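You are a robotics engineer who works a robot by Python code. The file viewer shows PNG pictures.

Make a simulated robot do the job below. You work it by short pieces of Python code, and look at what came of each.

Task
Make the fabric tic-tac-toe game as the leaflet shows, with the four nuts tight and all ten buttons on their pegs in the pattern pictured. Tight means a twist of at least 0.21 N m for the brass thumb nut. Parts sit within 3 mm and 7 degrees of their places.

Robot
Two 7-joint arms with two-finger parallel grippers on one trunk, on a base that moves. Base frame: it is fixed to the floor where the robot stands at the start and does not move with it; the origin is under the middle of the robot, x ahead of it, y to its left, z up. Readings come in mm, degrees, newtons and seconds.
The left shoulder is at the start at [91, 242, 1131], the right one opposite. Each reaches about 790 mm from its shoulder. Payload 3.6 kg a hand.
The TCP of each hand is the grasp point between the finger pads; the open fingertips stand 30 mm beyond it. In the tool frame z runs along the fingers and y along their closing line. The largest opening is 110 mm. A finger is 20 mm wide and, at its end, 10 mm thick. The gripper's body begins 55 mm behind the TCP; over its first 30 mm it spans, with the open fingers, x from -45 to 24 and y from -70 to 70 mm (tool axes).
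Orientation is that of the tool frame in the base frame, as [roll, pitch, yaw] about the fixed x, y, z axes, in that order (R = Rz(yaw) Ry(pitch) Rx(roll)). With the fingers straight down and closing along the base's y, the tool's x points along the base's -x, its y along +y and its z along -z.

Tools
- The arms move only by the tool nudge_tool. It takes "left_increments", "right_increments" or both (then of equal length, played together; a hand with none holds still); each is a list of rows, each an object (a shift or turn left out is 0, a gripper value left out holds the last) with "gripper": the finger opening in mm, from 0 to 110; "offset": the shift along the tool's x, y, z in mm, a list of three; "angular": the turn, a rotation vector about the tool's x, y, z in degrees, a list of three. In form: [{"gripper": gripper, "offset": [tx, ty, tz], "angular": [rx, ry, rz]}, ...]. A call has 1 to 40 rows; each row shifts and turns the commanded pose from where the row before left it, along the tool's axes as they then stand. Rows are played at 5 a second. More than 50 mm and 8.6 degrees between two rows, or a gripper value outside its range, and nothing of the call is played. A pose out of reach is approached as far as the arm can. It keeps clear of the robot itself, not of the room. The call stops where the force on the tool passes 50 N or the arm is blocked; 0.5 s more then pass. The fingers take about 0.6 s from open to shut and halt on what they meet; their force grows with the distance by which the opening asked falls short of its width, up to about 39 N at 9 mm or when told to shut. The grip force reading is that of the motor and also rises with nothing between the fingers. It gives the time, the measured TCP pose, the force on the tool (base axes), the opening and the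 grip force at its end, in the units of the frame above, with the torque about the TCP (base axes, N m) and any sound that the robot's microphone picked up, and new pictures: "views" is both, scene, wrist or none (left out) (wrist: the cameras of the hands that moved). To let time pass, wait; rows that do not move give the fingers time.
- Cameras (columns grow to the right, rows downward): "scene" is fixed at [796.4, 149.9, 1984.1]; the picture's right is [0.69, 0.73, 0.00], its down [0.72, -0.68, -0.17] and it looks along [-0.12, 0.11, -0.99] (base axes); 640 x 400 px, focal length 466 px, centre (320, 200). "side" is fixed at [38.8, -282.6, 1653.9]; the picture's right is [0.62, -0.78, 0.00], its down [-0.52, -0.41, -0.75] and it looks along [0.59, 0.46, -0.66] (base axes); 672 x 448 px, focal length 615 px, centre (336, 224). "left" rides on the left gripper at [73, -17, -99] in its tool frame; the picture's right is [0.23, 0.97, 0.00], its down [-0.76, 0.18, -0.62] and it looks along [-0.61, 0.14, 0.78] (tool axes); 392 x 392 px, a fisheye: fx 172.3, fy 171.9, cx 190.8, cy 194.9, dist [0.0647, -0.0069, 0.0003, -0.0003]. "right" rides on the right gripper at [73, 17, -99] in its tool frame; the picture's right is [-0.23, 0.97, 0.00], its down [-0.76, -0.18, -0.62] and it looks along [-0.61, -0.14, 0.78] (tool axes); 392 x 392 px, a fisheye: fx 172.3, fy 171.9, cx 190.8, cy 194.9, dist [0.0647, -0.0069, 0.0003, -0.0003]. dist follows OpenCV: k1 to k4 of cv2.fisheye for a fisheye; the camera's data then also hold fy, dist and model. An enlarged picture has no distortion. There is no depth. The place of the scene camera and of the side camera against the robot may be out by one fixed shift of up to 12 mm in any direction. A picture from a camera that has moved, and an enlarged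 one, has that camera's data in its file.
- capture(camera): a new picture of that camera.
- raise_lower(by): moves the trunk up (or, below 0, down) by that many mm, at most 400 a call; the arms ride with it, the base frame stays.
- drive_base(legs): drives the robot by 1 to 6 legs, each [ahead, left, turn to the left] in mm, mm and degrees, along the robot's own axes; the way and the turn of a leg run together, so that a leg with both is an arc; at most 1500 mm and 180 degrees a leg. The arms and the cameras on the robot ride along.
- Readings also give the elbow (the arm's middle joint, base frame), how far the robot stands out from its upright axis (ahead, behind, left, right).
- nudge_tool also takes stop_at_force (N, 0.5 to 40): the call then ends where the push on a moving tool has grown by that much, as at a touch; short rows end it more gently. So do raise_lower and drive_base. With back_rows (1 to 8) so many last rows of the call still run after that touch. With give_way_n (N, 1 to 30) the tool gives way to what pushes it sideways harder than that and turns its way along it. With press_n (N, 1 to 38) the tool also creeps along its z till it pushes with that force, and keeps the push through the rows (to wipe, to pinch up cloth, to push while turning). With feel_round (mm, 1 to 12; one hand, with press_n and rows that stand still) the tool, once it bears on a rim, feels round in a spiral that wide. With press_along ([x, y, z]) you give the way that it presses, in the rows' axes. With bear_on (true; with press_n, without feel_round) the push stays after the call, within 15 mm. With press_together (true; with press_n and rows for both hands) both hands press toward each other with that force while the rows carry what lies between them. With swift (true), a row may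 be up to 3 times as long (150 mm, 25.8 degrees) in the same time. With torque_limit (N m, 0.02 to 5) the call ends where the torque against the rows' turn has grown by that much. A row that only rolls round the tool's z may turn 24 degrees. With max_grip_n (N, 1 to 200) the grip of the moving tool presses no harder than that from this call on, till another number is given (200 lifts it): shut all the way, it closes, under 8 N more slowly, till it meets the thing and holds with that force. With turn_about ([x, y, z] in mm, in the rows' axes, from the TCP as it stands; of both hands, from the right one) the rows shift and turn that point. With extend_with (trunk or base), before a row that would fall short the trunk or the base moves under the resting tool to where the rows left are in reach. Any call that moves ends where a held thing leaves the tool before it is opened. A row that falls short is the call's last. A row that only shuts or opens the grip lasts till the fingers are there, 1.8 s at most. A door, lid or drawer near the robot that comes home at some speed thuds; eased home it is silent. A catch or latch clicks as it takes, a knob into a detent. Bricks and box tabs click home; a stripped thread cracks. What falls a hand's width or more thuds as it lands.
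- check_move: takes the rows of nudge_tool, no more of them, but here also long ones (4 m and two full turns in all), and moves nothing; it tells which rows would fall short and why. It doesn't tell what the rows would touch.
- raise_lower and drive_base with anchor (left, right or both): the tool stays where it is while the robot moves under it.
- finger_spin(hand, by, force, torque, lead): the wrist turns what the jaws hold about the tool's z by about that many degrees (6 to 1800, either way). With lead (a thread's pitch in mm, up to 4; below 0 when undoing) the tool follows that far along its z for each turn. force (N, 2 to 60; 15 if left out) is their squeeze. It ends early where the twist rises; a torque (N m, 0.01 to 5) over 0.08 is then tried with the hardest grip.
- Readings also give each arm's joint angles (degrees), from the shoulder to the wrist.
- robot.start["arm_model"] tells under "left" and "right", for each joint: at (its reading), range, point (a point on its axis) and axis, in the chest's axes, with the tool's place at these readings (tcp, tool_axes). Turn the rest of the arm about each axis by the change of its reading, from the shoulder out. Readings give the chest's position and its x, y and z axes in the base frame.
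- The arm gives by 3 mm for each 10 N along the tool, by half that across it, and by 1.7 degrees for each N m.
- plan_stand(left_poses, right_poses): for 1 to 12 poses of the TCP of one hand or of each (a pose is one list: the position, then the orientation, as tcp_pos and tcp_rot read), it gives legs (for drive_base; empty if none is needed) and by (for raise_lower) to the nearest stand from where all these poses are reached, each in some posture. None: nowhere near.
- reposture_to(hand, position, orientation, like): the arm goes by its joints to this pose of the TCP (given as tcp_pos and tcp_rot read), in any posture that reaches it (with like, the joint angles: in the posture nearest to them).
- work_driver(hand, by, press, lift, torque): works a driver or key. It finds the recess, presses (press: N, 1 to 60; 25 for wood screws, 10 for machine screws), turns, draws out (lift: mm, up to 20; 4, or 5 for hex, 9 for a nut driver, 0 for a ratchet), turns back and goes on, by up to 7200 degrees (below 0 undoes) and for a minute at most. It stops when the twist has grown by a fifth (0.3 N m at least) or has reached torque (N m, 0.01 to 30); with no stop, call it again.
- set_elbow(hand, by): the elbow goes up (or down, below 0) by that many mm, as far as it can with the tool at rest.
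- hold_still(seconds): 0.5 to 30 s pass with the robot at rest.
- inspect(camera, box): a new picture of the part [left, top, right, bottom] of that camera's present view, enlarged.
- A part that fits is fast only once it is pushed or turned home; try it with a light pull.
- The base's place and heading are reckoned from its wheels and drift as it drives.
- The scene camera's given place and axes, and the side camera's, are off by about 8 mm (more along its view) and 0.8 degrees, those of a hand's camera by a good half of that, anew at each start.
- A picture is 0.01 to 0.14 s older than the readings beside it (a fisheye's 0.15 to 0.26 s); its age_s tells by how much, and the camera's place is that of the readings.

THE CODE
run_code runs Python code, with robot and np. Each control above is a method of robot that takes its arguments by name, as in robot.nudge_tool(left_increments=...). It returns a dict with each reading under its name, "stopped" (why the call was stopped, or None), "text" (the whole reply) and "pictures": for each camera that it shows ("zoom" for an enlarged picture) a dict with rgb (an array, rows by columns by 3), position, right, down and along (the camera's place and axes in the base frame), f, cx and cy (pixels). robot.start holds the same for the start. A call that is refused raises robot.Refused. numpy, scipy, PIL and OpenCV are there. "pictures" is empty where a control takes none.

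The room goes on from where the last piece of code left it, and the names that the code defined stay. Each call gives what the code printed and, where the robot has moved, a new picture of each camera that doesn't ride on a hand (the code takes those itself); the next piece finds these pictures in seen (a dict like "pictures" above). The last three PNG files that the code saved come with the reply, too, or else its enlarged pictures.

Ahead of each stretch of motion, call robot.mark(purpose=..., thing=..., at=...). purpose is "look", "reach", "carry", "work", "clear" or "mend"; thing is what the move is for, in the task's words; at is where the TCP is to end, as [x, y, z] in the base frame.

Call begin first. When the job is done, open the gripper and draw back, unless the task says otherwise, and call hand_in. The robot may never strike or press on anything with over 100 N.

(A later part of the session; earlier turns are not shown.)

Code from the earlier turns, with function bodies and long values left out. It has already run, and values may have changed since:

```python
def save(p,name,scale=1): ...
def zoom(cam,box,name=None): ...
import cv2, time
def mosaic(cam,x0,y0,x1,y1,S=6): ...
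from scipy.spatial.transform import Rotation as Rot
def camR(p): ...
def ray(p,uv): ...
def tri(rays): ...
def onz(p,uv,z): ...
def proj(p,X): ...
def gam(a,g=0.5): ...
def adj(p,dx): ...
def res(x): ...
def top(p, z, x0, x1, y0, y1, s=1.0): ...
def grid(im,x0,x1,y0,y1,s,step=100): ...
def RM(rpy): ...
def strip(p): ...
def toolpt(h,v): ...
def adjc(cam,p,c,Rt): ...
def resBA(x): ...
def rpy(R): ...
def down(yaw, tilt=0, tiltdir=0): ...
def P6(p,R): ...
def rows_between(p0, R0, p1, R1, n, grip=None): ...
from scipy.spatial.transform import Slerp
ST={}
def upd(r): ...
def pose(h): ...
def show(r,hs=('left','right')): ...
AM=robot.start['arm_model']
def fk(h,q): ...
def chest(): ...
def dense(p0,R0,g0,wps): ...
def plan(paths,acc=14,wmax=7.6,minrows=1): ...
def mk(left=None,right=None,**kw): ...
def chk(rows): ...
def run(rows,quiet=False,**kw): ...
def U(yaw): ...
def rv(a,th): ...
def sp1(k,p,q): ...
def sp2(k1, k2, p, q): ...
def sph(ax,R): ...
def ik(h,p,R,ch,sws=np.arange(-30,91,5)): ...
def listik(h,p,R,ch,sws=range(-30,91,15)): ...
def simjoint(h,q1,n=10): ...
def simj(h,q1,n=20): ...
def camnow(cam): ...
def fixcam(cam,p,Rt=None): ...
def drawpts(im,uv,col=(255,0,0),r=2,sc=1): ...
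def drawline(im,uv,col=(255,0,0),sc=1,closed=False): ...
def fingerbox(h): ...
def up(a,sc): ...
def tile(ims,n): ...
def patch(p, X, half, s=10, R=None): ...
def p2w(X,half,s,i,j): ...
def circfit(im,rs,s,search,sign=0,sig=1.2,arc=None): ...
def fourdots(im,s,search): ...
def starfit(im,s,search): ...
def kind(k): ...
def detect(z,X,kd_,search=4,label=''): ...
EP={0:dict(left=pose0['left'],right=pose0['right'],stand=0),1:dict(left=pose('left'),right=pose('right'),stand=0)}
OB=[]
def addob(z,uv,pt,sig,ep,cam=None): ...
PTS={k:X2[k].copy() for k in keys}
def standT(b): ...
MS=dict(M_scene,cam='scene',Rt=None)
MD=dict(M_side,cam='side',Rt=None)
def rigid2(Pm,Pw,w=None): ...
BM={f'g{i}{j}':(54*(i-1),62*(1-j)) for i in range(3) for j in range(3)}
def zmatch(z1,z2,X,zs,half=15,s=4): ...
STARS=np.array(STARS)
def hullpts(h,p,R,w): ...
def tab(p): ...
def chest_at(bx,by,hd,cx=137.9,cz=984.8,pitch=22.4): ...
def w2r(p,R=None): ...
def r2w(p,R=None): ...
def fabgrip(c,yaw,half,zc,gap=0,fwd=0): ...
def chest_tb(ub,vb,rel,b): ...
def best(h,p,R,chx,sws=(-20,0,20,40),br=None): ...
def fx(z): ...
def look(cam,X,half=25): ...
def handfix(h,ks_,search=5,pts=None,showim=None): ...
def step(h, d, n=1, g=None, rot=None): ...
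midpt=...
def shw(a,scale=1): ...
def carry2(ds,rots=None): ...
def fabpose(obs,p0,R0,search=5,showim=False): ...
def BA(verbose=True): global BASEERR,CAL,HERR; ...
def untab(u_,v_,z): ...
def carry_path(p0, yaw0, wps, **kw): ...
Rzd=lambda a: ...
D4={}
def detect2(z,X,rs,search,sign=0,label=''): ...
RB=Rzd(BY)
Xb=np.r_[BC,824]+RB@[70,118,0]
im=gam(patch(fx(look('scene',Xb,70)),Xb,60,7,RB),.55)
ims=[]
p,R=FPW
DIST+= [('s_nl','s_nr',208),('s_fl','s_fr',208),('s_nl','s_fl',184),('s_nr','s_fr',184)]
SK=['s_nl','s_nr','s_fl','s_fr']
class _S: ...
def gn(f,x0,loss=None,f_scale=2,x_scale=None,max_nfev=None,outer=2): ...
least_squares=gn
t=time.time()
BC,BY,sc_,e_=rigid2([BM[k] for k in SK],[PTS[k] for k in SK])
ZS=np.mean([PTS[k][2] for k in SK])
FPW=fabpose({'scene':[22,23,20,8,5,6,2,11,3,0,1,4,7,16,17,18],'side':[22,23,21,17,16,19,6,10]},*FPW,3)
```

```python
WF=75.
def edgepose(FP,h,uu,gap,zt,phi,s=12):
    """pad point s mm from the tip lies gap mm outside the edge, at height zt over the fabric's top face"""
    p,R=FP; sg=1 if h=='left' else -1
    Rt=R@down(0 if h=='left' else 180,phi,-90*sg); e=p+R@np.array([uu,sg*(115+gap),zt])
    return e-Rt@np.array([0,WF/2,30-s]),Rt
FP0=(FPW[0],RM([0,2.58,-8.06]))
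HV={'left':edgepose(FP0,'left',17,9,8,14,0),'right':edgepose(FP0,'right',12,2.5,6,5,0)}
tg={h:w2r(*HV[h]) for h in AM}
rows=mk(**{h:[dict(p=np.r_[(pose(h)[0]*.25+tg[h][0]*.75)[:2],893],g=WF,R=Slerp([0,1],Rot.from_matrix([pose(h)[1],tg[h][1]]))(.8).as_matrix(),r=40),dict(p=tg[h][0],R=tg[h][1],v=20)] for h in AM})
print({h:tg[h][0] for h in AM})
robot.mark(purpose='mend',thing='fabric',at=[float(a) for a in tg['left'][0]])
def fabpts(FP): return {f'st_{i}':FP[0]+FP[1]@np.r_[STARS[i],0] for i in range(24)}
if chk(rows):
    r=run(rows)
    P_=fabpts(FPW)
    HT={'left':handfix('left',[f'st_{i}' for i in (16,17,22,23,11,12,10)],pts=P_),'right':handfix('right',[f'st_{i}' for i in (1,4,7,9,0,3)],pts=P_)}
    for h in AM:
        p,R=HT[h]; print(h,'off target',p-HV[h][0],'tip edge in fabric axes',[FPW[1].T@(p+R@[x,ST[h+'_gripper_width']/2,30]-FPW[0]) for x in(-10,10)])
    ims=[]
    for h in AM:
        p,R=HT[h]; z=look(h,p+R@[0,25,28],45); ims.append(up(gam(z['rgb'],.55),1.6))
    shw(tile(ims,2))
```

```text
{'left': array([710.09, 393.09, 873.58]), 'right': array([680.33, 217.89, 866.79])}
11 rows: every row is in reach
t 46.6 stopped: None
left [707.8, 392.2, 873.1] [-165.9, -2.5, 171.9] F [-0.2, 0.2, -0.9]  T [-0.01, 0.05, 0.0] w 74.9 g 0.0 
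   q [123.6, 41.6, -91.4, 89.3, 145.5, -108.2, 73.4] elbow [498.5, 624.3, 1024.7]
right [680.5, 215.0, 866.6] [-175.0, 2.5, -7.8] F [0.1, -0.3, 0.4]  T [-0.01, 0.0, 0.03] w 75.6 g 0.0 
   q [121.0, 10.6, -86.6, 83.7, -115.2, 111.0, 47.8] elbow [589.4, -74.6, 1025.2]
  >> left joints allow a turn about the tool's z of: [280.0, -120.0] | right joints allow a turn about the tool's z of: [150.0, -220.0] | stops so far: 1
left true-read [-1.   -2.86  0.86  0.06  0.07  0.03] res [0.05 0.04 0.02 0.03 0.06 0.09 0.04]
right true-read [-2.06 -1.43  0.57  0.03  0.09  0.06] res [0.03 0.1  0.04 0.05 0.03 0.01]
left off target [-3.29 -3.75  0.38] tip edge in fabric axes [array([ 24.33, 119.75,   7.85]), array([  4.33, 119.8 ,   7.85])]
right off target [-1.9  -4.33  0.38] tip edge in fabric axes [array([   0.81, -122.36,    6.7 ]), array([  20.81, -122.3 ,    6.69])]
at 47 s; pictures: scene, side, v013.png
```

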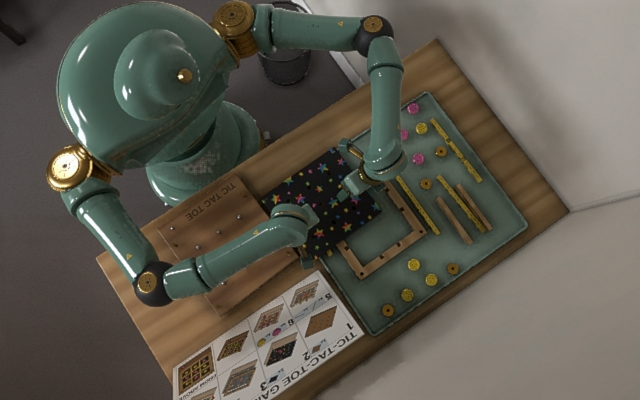

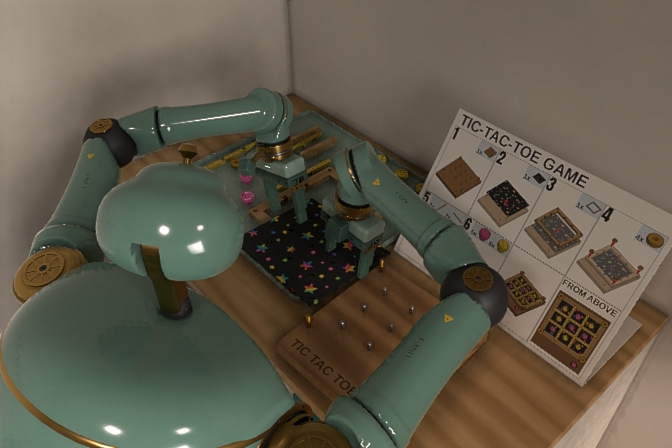

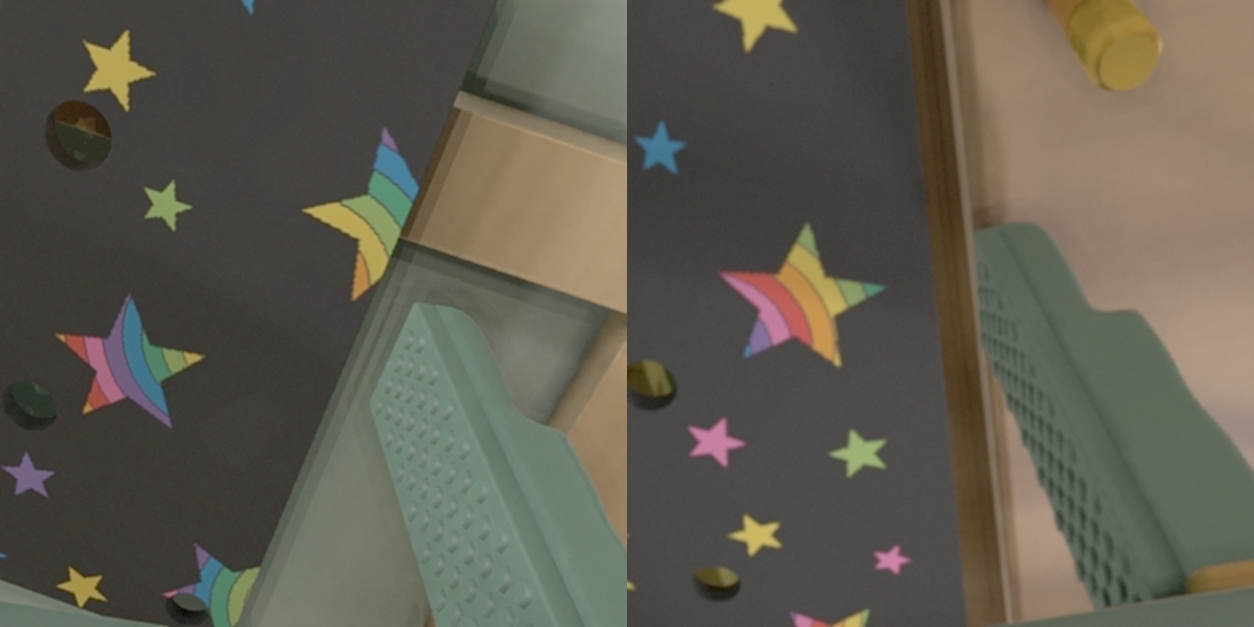

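```python
r=robot.capture(camera='left'); print({k:v for k,v in r.items() if k not in('pictures',)},r['pictures']['left']['age_s'],r['pictures']['left']['position'])
HT={'left':handfix('left',[f'st_{i}' for i in (16,17,22,23,11,12,10)],pts=P_),'right':handfix('right',[f'st_{i}' for i in (1,4,7,9,0,3)],pts=P_)}
def fingerbox2(p,R,w):
    return [np.array([p+R@np.array(v) for v in [(10,s*w/2,30),(-10,s*w/2,30),(-10,s*(w/2+10),30),(10,s*(w/2+10),30),(10,s*w/2,30),(10,s*w/2,0),(-10,s*w/2,0),(-10,s*w/2,30)]]) for s in(1,-1)]
ims=[]
for h in AM:
    p,R=HT[h]; z=look('side',p+R@[0,0,20],50); im=up(gam(z['rgb'],.55),1.3)
    for b in fingerbox2(p,R,ST[h+'_gripper_width']): drawline(im,proj(fx(z),b),sc=1.3)
    ims.append(im)
shw(tile(ims,2))
c,Rc=chest()
for h in AM: print(h,c+Rc@fk(h,ST[h+'_joint angles'])[0],pose(h)[0])
```

```text
{'stopped': None, 'text': 'taken', 'taken': ''} 0.244 [641.8 410.3 975.8]
left true-read [-1.   -2.86  0.86  0.06  0.07  0.03] res [0.05 0.04 0.02 0.03 0.06 0.09 0.04]
right true-read [-2.06 -1.43  0.57  0.03  0.08  0.05] res [0.03 0.1  0.05 0.05 0.03 0.01]
left [705.92 392.87 872.92] [707.8 392.2 873.1]
right [677.88 216.49 866.35] [680.5 215.  866.6]
at 47 s; pictures: v014.png
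```

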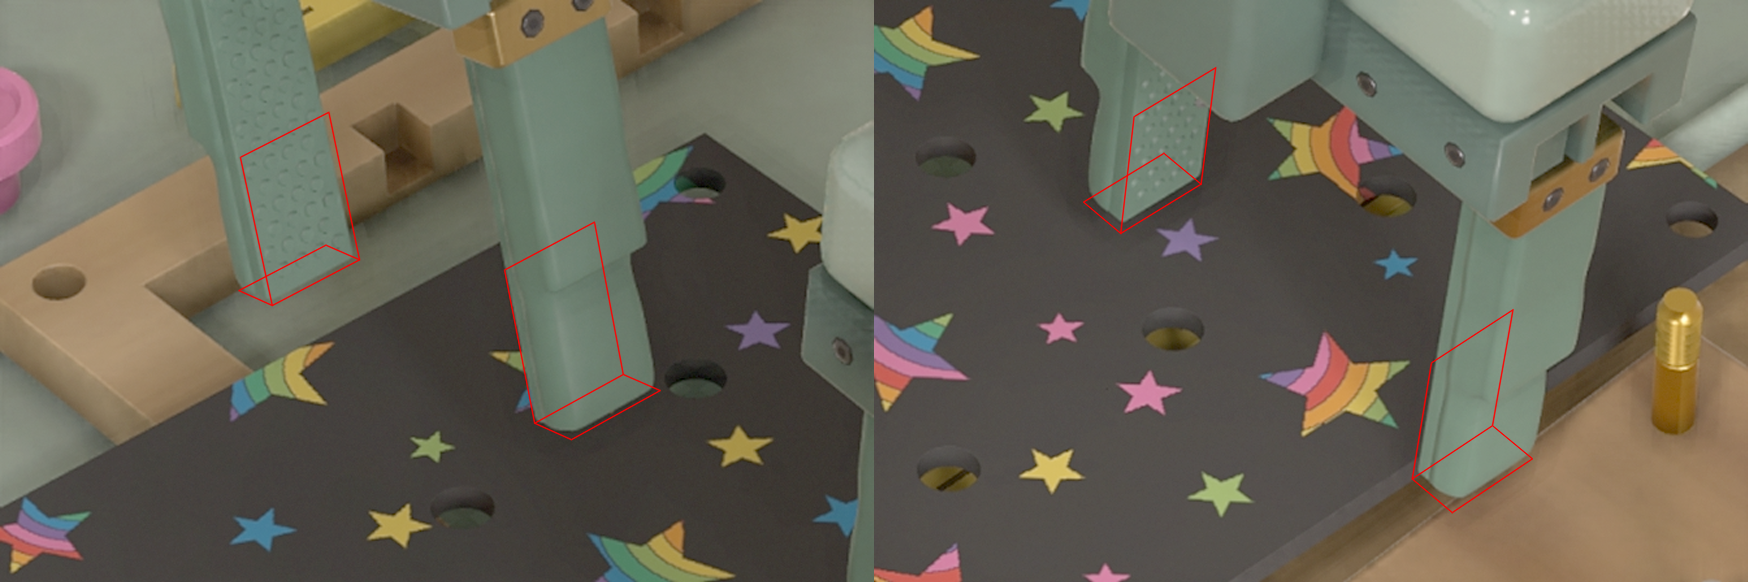

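```python
Rf=FP0[1]
rows={'left':step('left',Rf@[2.5,4,-23],4),'right':step('right',Rf@[1,4.3,-8.9],4)}
r=run(rows,stop_at_force=3)
def both_fix(FP,L=(16,17,22,23,11,12),Rr=(1,4,7,9,0,3)):
    P_=fabpts(FP); HT={'left':handfix('left',[f'st_{i}' for i in L],pts=P_),'right':handfix('right',[f'st_{i}' for i in Rr],pts=P_)}
    for h in AM:
        p,R=HT[h]; print(h,'tip edge in fabric axes',[FP[1].T@(p+R@[x,ST[h+'_gripper_width']/2,30]-FP[0]) for x in(-10,10)],'world z',(p+R@[0,ST[h+'_gripper_width']/2,30])[2].round(1))
    return HT
def seehands(HT):
    ims=[]
    for h in AM:
        p,R=HT[h]; z=look(h,p+R@[0,25,24],40); ims.append(up(gam(z['rgb'],.55),1.3))
    p,R=HT['right']; z=look('side',p+R@[0,25,24],35); ims.append(gam(z['rgb'],.55))
    shw(np.hstack([cv2.resize(i,(int(i.shape[1]*500/i.shape[0]),500)) for i in ims]))
HT=both_fix(FPW); seehands(HT)
```

```text
t 48.4 stopped: stopped in row 4 (right hand): the force on the tool changed by as much as was asked; the commanded pose now lies on the row's line, as far along as the tool got
left [712.6, 397.2, 850.2] [-165.9, -2.5, 171.9] F [0.0, -0.5, -0.2]  T [0.03, 0.02, 0.0] w 74.9 g 0.0 
   q [120.7, 41.9, -91.2, 89.0, 142.4, -106.2, 71.3] elbow [502.6, 623.2, 1011.6]
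right [681.4, 220.1, 857.4] [-175.0, 2.5, -7.8] F [0.5, 0.3, -0.4]  T [-0.01, -0.04, -0.01] w 75.6 g 0.5 
   q [120.2, 9.9, -86.9, 83.0, -115.6, 110.1, 48.1] elbow [589.9, -67.1, 1017.2]
  >> left joints allow a turn about the tool's z of: [280.0, -130.0] | right joints allow a turn about the tool's z of: [150.0, -220.0] | stops so far: 1 | stopped in row 4 (right hand): the force on the tool changed by as much as was asked; the commanded pose now lies on the row's line, as far along as the tool got
left true-read [ 1.26  0.47 -0.65  0.05  0.03 -0.02] res [0.01 0.04 0.04 0.02 0.06 0.08]
right true-read [-0.5  -0.76 -0.29  0.05 -0.02  0.02] res [0.06 0.07 0.05 0.05 0.04 0.02]
left tip edge in fabric axes [array([ 31.31, 128.89, -16.29]), array([ 11.31, 128.96, -16.31])] world z 811.4
right tip edge in fabric axes [array([   2.94, -116.31,   -3.34]), array([  22.94, -116.25,   -3.3 ])] world z 823.9
at 48 s; pictures: scene, side, v015.png
```

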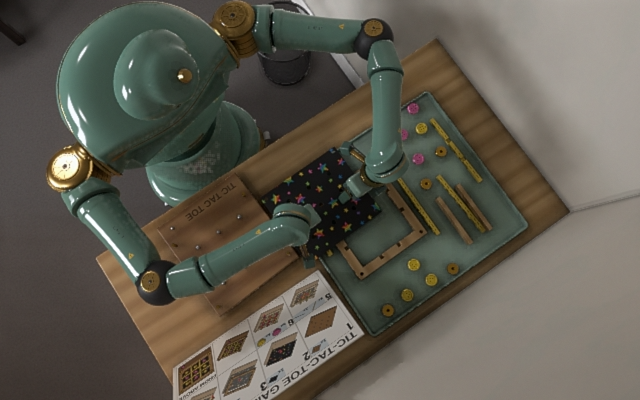

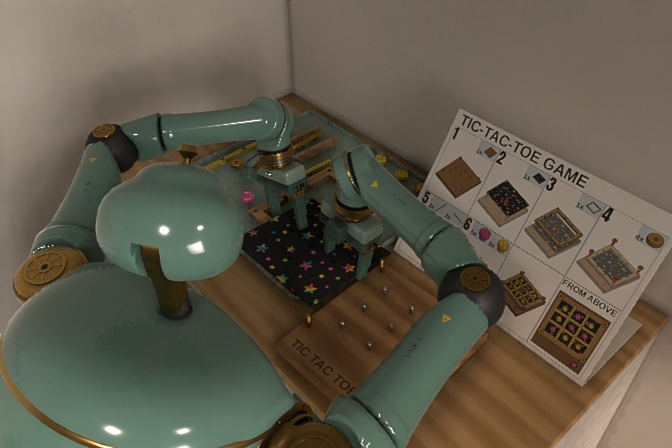

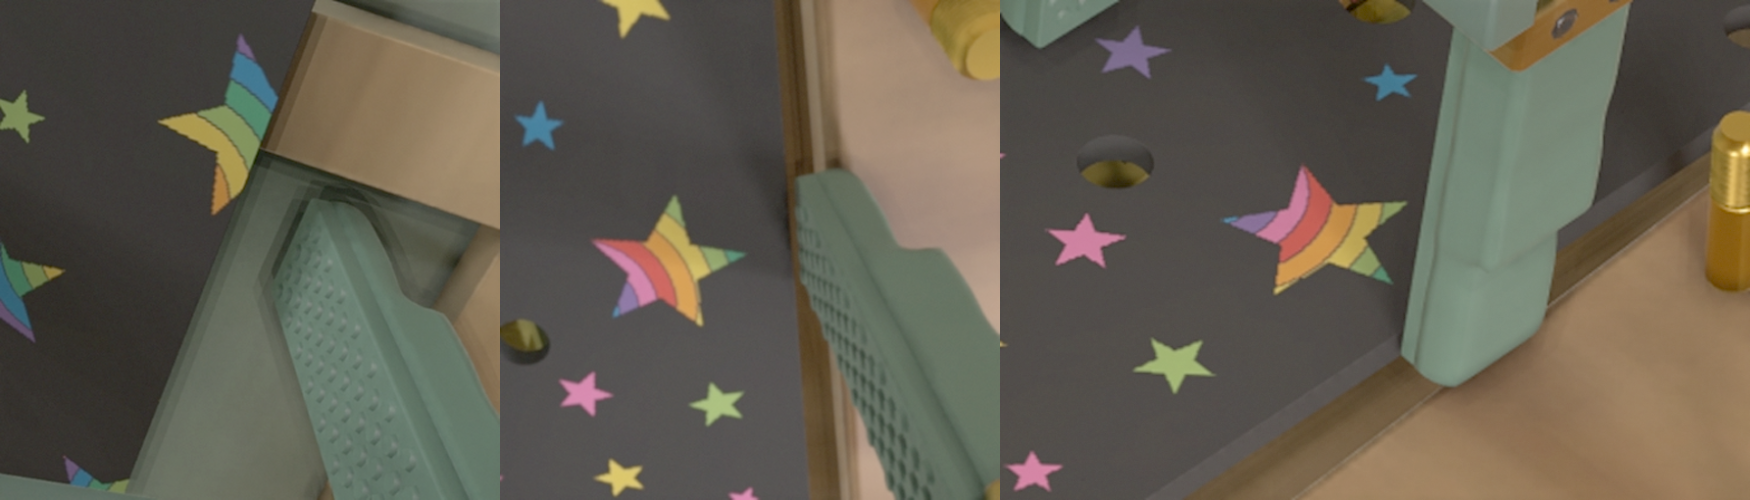

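```python
def chain(poses,g=None):
    rows=[]
    for (p0,R0),(p1,R1) in zip(poses[:-1],poses[1:]): rows+=rows_between(p0,R0,p1,R1,1,g)
    return rows
def tipR(v_,z_,phi): return edgepose(FP0,'right',12.9,-v_-115,z_,phi,0)
pr=[tipR(-116.3,-3.3,5),tipR(-113.3,-2.8,5),tipR(-110.3,-2.8,5),tipR(-107.3,-3,5),tipR(-107.3,-3,5),tipR(-108.6,-4.5,6),tipR(-107.8,-8.2,8.7),tipR(-106.9,-11.9,11.4),tipR(-106,-15.4,14),tipR(-106,-15.4,14),tipR(-106,-15.4,14)]
rows={'right':chain(pr)}; n=len(rows['right'])
rows['left']=[{}]*5+step('left',Rf@[-4.5,-5,0.5],3)+[{}]*2
r=run(rows,stop_at_force=5)
FPW=fabpose({'scene':[22,23,20,11,3,0,1,21,18],'side':[22,23,21,17,19,18]},FPW[0]+Rf@[0,7,0],FPW[1],6)
HT=both_fix(FPW); seehands(HT)
```

```text
t 50.5 stopped: None
right [683.6, 224.7, 852.5] [-166.0, 2.5, -7.9] F [0.0, 0.0, -0.5] [0.11, -0.31, 0.04] T [0.03, -0.03, 0.02] w 75.6 g 0.0 
   q [114.8, 14.1, -81.9, 88.3, -116.3, 102.5, 52.8] elbow [587.1, -89.1, 990.7]
left [708.1, 392.6, 851.1] [-165.9, -2.5, 171.9] F [-0.3, -0.7, -0.1] [-0.04, 0.01, 0.26] T [-0.02, -0.01, 0.01] w 74.9 g 0.0 
   q [120.9, 42.0, -91.3, 90.2, 142.3, -105.7, 72.2] elbow [504.2, 624.7, 1008.9]
  >> left joints allow a turn about the tool's z of: [280.0, -130.0] | right joints allow a turn about the tool's z of: [140.0, -230.0] | stops so far: 1
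['scene', 'side'] fabric [680.59 308.58 828.17] [ 0.14  2.67 -9.21] res [0.17 0.15 0.11 0.02 0.26 0.31 0.27 0.11 0.1  0.18 0.15 0.05 0.04 0.03 0.09]
left true-read [-0.25  0.59 -0.27  0.08  0.08 -0.04] res [0.03 0.05 0.07 0.02 0.07 0.04]
right true-read [ 0.05 -1.53 -0.22  0.01  0.12 -0.02] res [0.05 0.05 0.04 0.06 0.05 0.02]
left tip edge in fabric axes [array([ 22.12, 115.01, -15.19]), array([  2.12, 114.68, -15.22])] world z 812.7
right tip edge in fabric axes [array([   6.02, -115.55,  -13.1 ]), array([  26.02, -115.14,  -13.08])] world z 814.1
at 51 s; pictures: scene, side, v016.png
```

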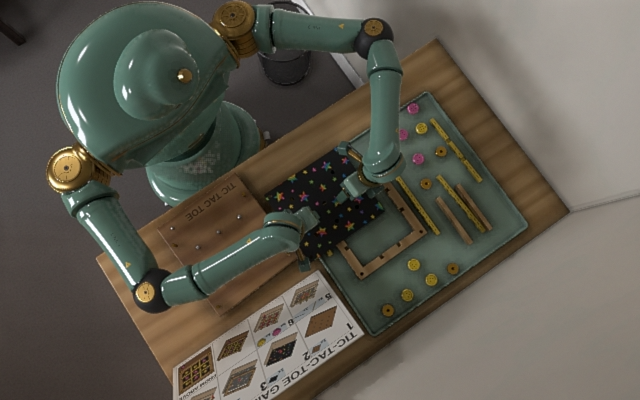

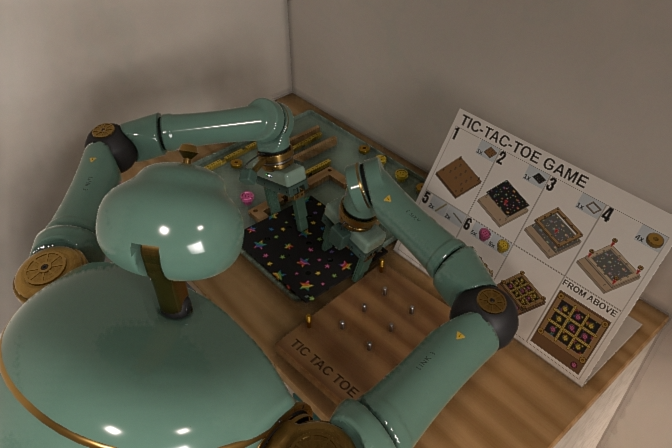

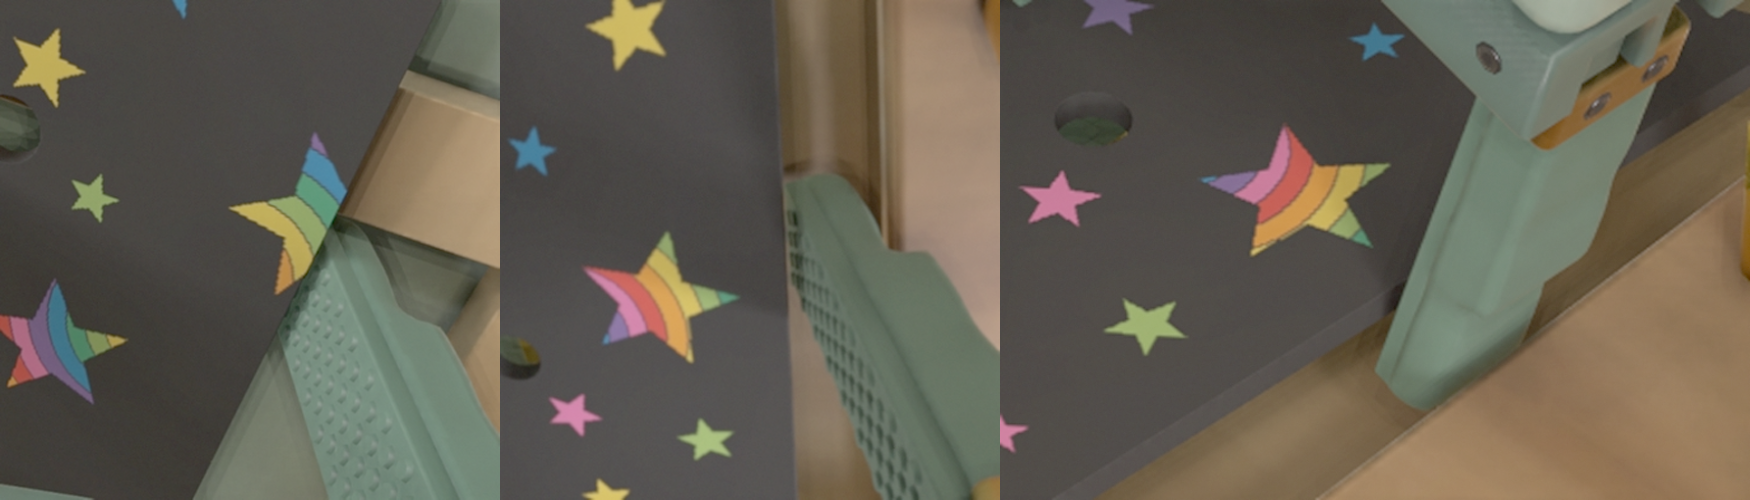

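```python
HR={h:pose(h)[1] for h in AM}
robot.mark(purpose='mend',thing='fabric',at=[708,390,900])
rows={'left':[{} for _ in range(9)],'right':step('right',[0,0,-2],1)+[{} for _ in range(8)]}
r=run(rows,press_n=16,press_together=True,turn_about=midpt())
okk=all(np.linalg.norm(ST[h+'_contact_force'])>11 for h in AM)
if okk:
    dz=[1.5,3,5,6,6,6,6,6,5,3,1.5]; fv_=FP0[1][:,1]
    ds=[[0,0,d] for d in dz]+[[0,0,0]]*2; ro=[[0,0,0]]*3+[list(-fv_*2.6/6)]*6+[[0,0,0]]*4
    rows=carry2(ds,ro); r=run(rows,press_n=16,press_together=True,turn_about=midpt())
    HR={h:rv(fv_,np.radians(-2.6))@HR[h] for h in AM}
    p0=FPW[0]+[0,0,49]; R0=Rzd(-8.5)
    FPW=fabpose({'scene':[22,23,20,11,3,0,1,21,18],'side':[22,23,21,17,19,18]},p0,R0,7)
    HT=both_fix(FPW); seehands(HT)
```

```text
t 52.5 stopped: None
left [708.8, 389.8, 852.0] [-166.9, -2.4, 172.0] F [0.7, 15.2, 1.0] [1.53, 14.59, 1.67] T [0.47, -0.05, -0.09] w 76.9 g 7.6 
   q [121.3, 41.3, -91.7, 90.4, 141.9, -106.2, 73.3] elbow [503.8, 620.9, 1011.6]
right [684.0, 229.4, 849.8] [-167.1, 2.5, -8.3] F [-0.8, -15.6, 1.0] [-1.4, -14.68, 1.39] T [-0.46, 0.07, -0.04] w 77.0 g 7.2 
   q [115.2, 12.9, -82.6, 86.7, -116.5, 103.3, 52.6] elbow [587.2, -86.0, 990.8]
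  >> left joints allow a turn about the tool's z of: [280.0, -130.0] | right joints allow a turn about the tool's z of: [140.0, -230.0] | stops so far: 1
t 55.3 stopped: None
left [707.8, 389.1, 900.7] [-166.9, 0.0, 172.0] F [2.2, 16.4, -0.3] [1.78, 15.92, 0.26] T [0.4, -0.01, -0.08] w 77.0 g 7.5 
   q [126.8, 41.4, -90.8, 90.1, 146.3, -109.7, 75.6] elbow [500.1, 620.2, 1036.5]
right [683.5, 228.4, 898.0] [-167.0, 0.0, -8.5] F [-1.0, -15.8, 0.8] [-1.72, -15.77, -0.32] T [-0.42, 0.01, -0.01] w 77.5 g 7.9 
   q [121.1, 12.3, -81.3, 86.0, -115.2, 106.7, 51.7] elbow [585.5, -82.6, 1023.6]
  >> left joints allow a turn about the tool's z of: [290.0, -120.0] | right joints allow a turn about the tool's z of: [140.0, -220.0] | stops so far: 1
['scene', 'side'] fabric [681.96 308.74 875.71] [ 0.58  0.07 -8.94] res [0.14 0.13 0.07 0.03 0.23 0.31 0.25 0.15 0.2  0.21 0.07 0.11 0.03 0.12]
left true-read [ 0.82 -0.27 -1.41  0.21  0.17  0.03] res [0.05 0.03 0.04 0.06 0.11 0.06]
right true-read [-0.82 -0.24  0.27  0.08  0.15 -0.05] res [0.07 0.06 0.02 0.11 0.03 0.06]
left tip edge in fabric axes [array([ 23.54, 112.04, -15.41]), array([  3.54, 111.75, -15.37])] world z 861.4
right tip edge in fabric axes [array([   3.13, -112.7 ,  -14.23]), array([  23.13, -112.61,  -14.26])] world z 860.3
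at 55 s; pictures: scene, side, v017.png
```

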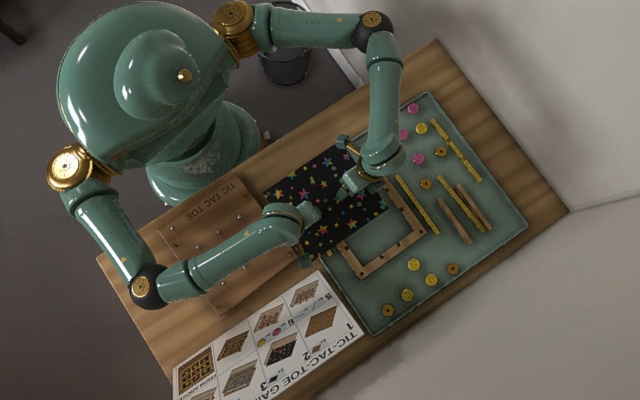

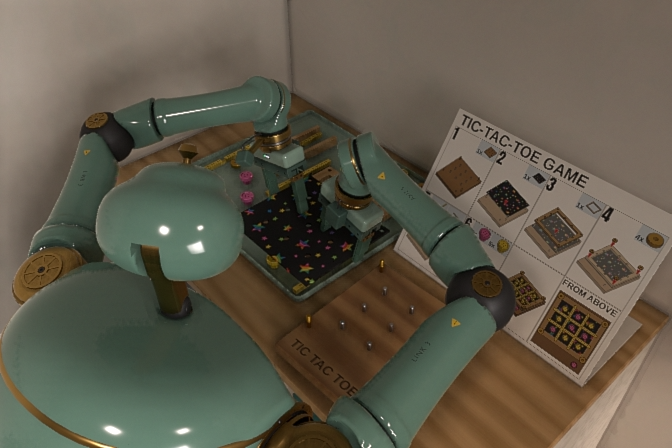

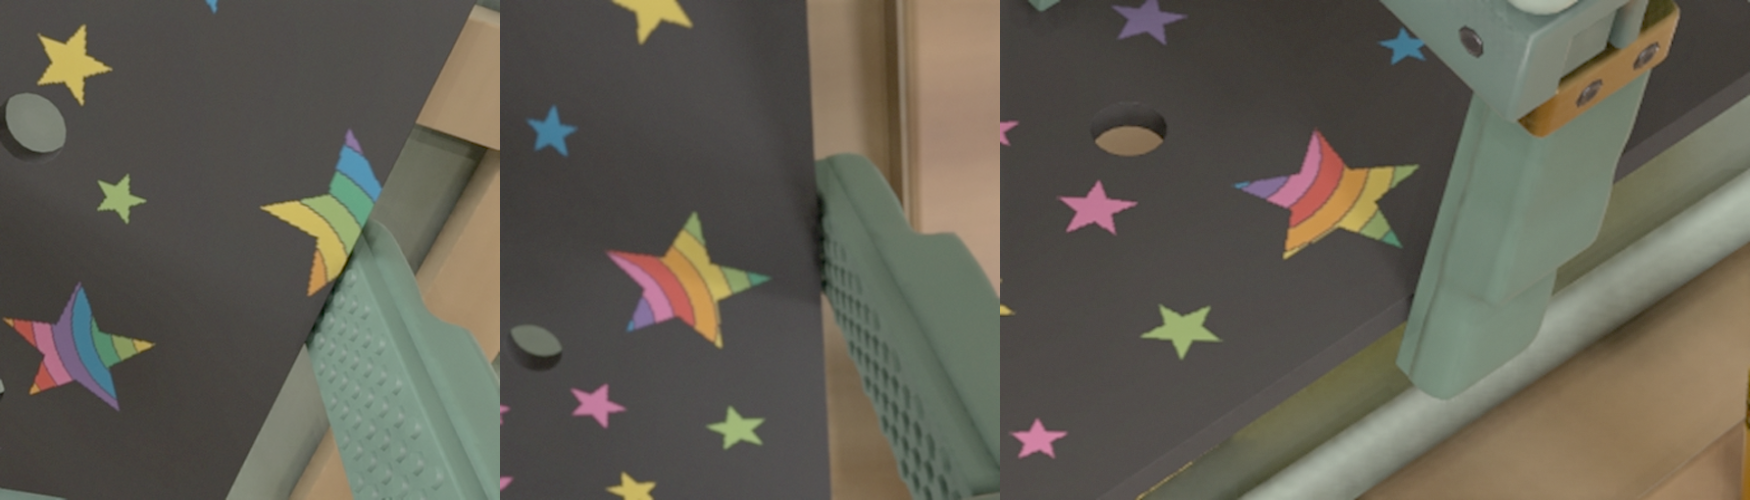

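```python
y0=rpy(FPW[1])[2]; D=np.r_[BC,866]-FPW[0]; w=np.r_[[.2,.45,.7,.9],np.ones(30),[.9,.7,.45,.2]]; w/=w.sum()
# the rows move the middle between the TCPs, which lies about 13 mm beyond the fabric's centre
pm=r2w((pose('left')[0]+pose('right')[0])/2); D=D+Rzd(BY-y0)@(pm-FPW[0])-(pm-FPW[0])
ds=[D*a for a in w]+[[0,0,0]]*2; ro=[[0,0,(BY-y0)*a] for a in w]+[[0,0,0]]*2
rows=carry2(ds,ro); print(np.linalg.norm(ds[10]))
robot.mark(purpose='carry',thing='fabric',at=[632,146,890])
if chk(rows):
    r=run(rows,press_n=16,press_together=True,turn_about=midpt())
    HR={h:Rzd(BY-y0)@HR[h] for h in AM}
    ims=[robot.capture(camera=h)['pictures'][h]['rgb'] for h in AM]; shw(gam(np.hstack(ims),.7),2)
```

```text
7.422754716863253
40 rows: every row is in reach
t 63.7 stopped: None
left [631.5, 146.3, 890.5] [-166.7, 0.1, 174.3] F [1.1, 15.2, 0.0] [0.52, 15.39, 0.09] T [0.45, 0.01, -0.1] w 77.1 g 8.1 
   q [130.0, 10.6, -92.2, 93.3, 138.1, -92.2, 101.9] elbow [556.2, 468.7, 1068.1]
right [613.4, -16.3, 889.7] [-166.6, 0.2, -5.8] F [-1.4, -17.4, -0.9] [-1.04, -15.38, -0.57] T [-0.46, -0.01, -0.05] w 77.5 g 7.6 
   q [119.3, 59.5, -78.1, 121.3, -109.1, 110.4, 36.0] elbow [469.4, -301.9, 1004.9]
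  >> left joints allow a turn about the tool's z of: [320.0, -100.0] | right joints allow a turn about the tool's z of: [140.0, -210.0] | stops so far: 1
at 64 s; pictures: scene, side, v018.png
```

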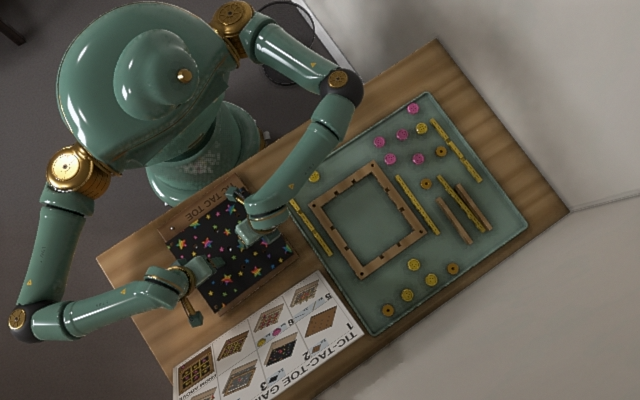

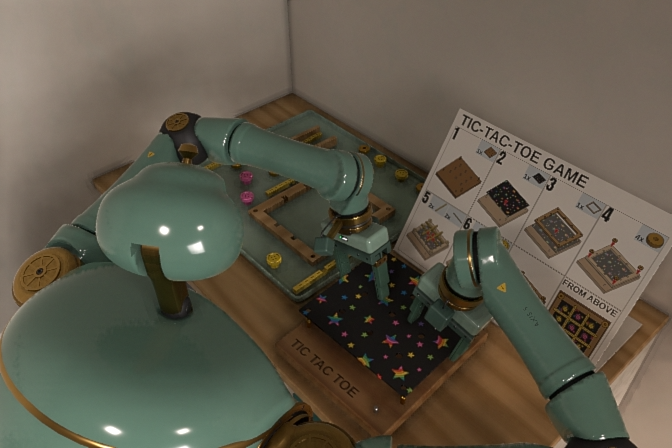

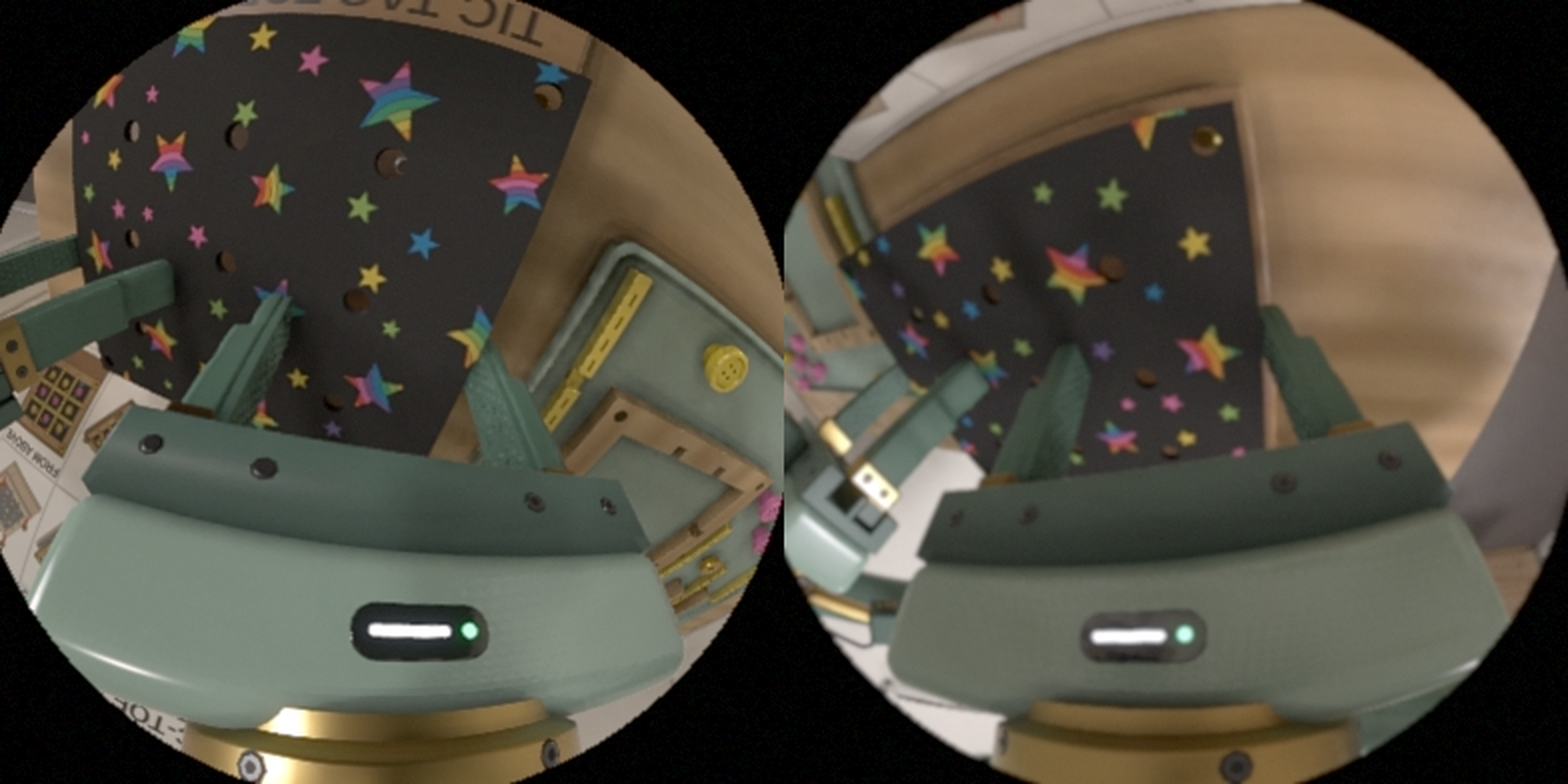

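```python
def fab_vs_studs(p0,R0,search=6,show_=True):
    FP=fabpose({'scene':[0,1,3,5,2,8,11,21,19,20,23],'side':[22,23,21,17,16,19,18,11,12,20]},p0,R0,search,show_)
    for k in SK: print(' ',k,'hole - stud',FP[0]+FP[1]@[*BM[k],-4]-PTS[k])
    return FP
FPW=fab_vs_studs(np.r_[BC,866],Rzd(BY))
```

```text
['scene', 'side'] fabric [607.19  63.18 866.75] [ 0.8  -0.29 -6.52] res [0.28 0.31 0.19 0.21 0.25 0.15 0.04 0.18 0.25 0.14 0.17 0.19 0.16 0.1  0.09 0.14 0.1  0.1  0.06 0.15 0.12]
  s_nl hole - stud [0.19 0.53 9.61]
  s_nr hole - stud [-1.08  0.7   6.94]
  s_fl hole - stud [ 0.09 -0.56 10.75]
  s_fr hole - stud [-1.14 -0.44  7.75]
at 64 s; pictures: v019.png
```

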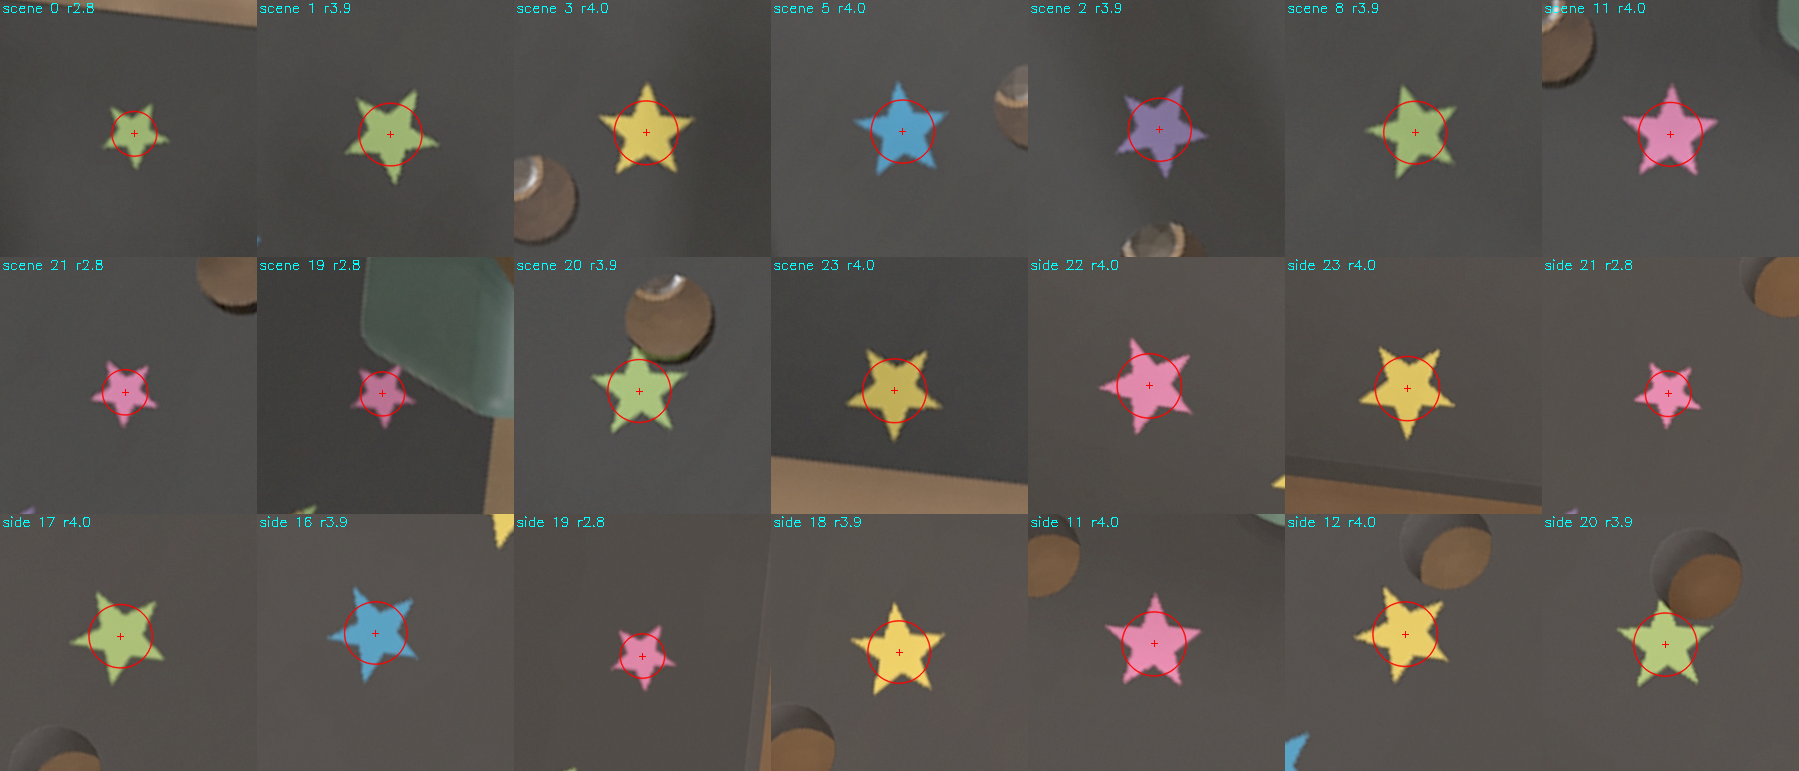

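```python
bu,bv=U(BY)
w=[.25,.4,.35,0,0]; rot=np.array([0,0,.33])-bu*.6+bv*.2
rows=carry2([np.array([.5,0,-6.3])*a for a in w],[rot*a for a in w]); r=run(rows,press_n=16,press_together=True,turn_about=midpt(),quiet=True)
HR={h:Rot.from_rotvec(np.radians(rot)).as_matrix()@HR[h] for h in AM}
FPW=fab_vs_studs(np.r_[BC,860.5],Rzd(BY),4,False)
e=np.array([FPW[0]+FPW[1]@[*BM[k],-4]-PTS[k] for k in SK])
if np.linalg.norm(e[:,:2],axis=1).max()<1.3:
    c_=-e.mean(0); rows=carry2([[c_[0],c_[1],-1.5],[0,0,-2.5],[0,0,-2.5],[0,0,-2.5],[0,0,-2],[0,0,0],[0,0,0]])
    r=run(rows,press_n=16,press_together=True,turn_about=midpt())
    FPW=fab_vs_studs(np.r_[BC,FPW[0][2]-11],Rzd(BY),4,False)
shw(tile([gam(look('side',PTS[k],20)['rgb'],.6) for k in ('s_nl','s_nr')]+[gam(look('scene',PTS[k],20)['rgb'],.6) for k in ('s_fl','s_fr')],2),.8)
```

```text
['scene', 'side'] fabric [607.78  62.49 860.27] [ 0.09 -0.29 -6.15] res [0.28 0.32 0.2  0.21 0.26 0.13 0.05 0.19 0.26 0.14 0.16 0.18 0.16 0.1  0.08 0.14 0.09 0.11 0.07 0.14 0.12]
  s_nl hole - stud [ 0.04 -0.72  1.83]
  s_nr hole - stud [ 0.11 -0.72  1.74]
  s_fl hole - stud [ 0.07 -0.61  3.  ]
  s_fr hole - stud [ 0.18 -0.66  2.57]
t 66.7 stopped: None
left [630.7, 146.3, 874.4] [-166.3, 0.1, 174.7] F [1.2, 15.6, 0.6] [0.77, 15.96, -0.38] T [0.43, 0.04, -0.09] w 77.0 g 7.7 
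   q [128.0, 11.0, -93.0, 94.5, 135.1, -90.2, 101.8] elbow [559.2, 471.8, 1053.9]
right [612.7, -16.4, 873.9] [-167.4, 0.1, -5.3] F [-0.7, -15.8, -0.9] [-0.83, -15.99, -0.29] T [-0.45, -0.04, -0.06] w 77.4 g 7.8 
   q [117.4, 59.6, -79.0, 122.0, -110.5, 108.9, 36.4] elbow [468.1, -302.7, 995.1]
  >> left joints allow a turn about the tool's z of: [320.0, -100.0] | right joints allow a turn about the tool's z of: [140.0, -210.0] | stops so far: 1
['scene', 'side'] fabric [607.8   63.08 849.81] [ 0.27 -0.29 -6.38] res [0.31 0.33 0.21 0.22 0.27 0.15 0.05 0.18 0.25 0.12 0.15 0.2  0.18 0.1  0.1  0.15 0.09 0.09 0.08 0.17 0.13]
  s_nl hole - stud [ 0.5   0.19 -8.3 ]
  s_nr hole - stud [-0.25  0.29 -9.03]
  s_fl hole - stud [ 0.46 -0.42 -7.15]
  s_fr hole - stud [-0.26 -0.38 -8.23]
at 67 s; pictures: scene, side, v020.png
```

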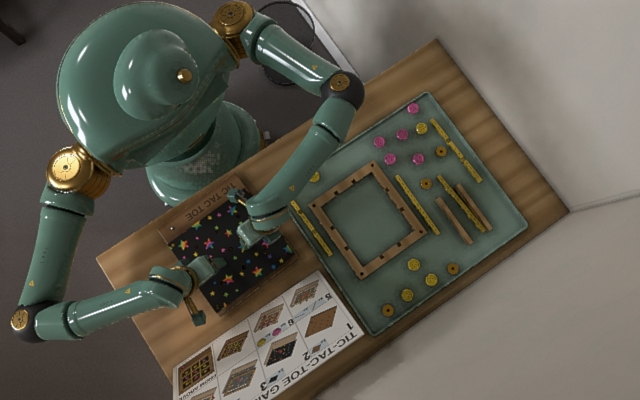

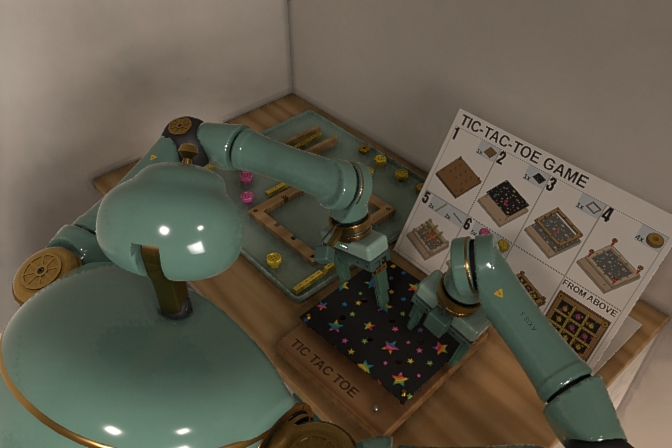

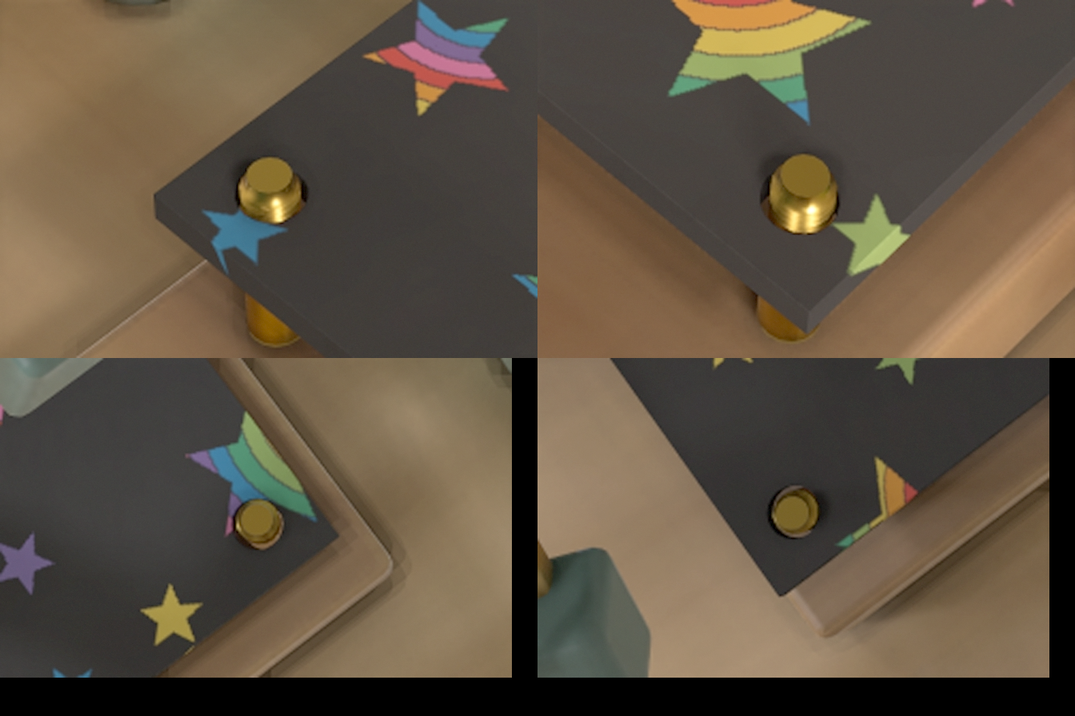

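```python
rows=carry2([[0,0,-2.5],[0,0,-2.5],[0,0,-1.8],[0,0,0]]); r=run(rows,press_n=12,press_together=True,turn_about=midpt())
robot.mark(purpose='clear',thing='fabric',at=[632,156,868])
rows={h:sum([step(h,sg*bv*a+[0,0,b],1) for a,b in [(2,0),(2,0),(2,0),(2,0),(2,1),(0,0)]],[]) for h,sg in(('left',1),('right',-1))}
r=run(rows)
FPW=fab_vs_studs(np.r_[BC,828],Rzd(BY),4,False)
MS3=dict(mosaic('scene',270,85,500,335),cam='scene',Rt=None); shw(gam(MS3['rgb'],.6),.8)
```

```text
t 67.8 stopped: None
left [629.6, 146.0, 866.2] [-166.1, 0.2, 174.7] F [1.1, 12.7, 0.0]  T [0.34, -0.03, -0.04] w 77.0 g 6.1 
   q [127.2, 11.3, -93.3, 95.2, 133.9, -89.3, 101.8] elbow [562.1, 472.3, 1052.2]
right [614.1, -16.7, 865.7] [-167.2, 0.2, -5.2] F [0.2, -12.3, 0.4]  T [-0.32, 0.03, -0.06] w 76.9 g 6.8 
   q [116.5, 59.9, -79.2, 122.3, -110.8, 107.9, 36.6] elbow [467.8, -304.3, 992.9]
  >> left joints allow a turn about the tool's z of: [320.0, -100.0] | right joints allow a turn about the tool's z of: [140.0, -210.0] | stops so far: 1
t 69.1 stopped: None
left [629.8, 152.4, 868.1] [-165.3, 0.0, 174.8] F [-0.6, 0.1, -0.2]  T [0.03, 0.01, -0.03] w 74.8 g 0.0 
   q [126.9, 13.0, -92.9, 96.3, 133.8, -88.9, 101.2] elbow [558.7, 480.5, 1052.4]
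right [611.4, -23.7, 865.9] [-166.5, 0.3, -4.9] F [0.3, 0.5, -0.2]  T [0.04, 0.02, 0.02] w 75.2 g 0.0 
   q [116.0, 61.7, -78.8, 122.6, -110.1, 107.4, 35.1] elbow [460.0, -307.6, 993.2]
  >> left joints allow a turn about the tool's z of: [320.0, -100.0] | right joints allow a turn about the tool's z of: [140.0, -210.0] | stops so far: 1
['scene', 'side'] fabric [607.63  62.62 828.47] [ 0.09  0.1  -6.19] res [0.3  0.25 0.21 0.19 0.25 0.13 0.03 0.18 0.23 0.21 0.19 0.18 0.17 0.08 0.08 0.12 0.1  0.11 0.08 0.17 0.14]
  s_nl hole - stud [ -0.05  -0.54 -29.33]
  s_nr hole - stud [ -0.14  -0.51 -29.42]
  s_fl hole - stud [ -0.03  -0.57 -29.44]
  s_fr hole - stud [ -0.09  -0.59 -29.87]
at 69 s; pictures: scene, side, v021.png
```

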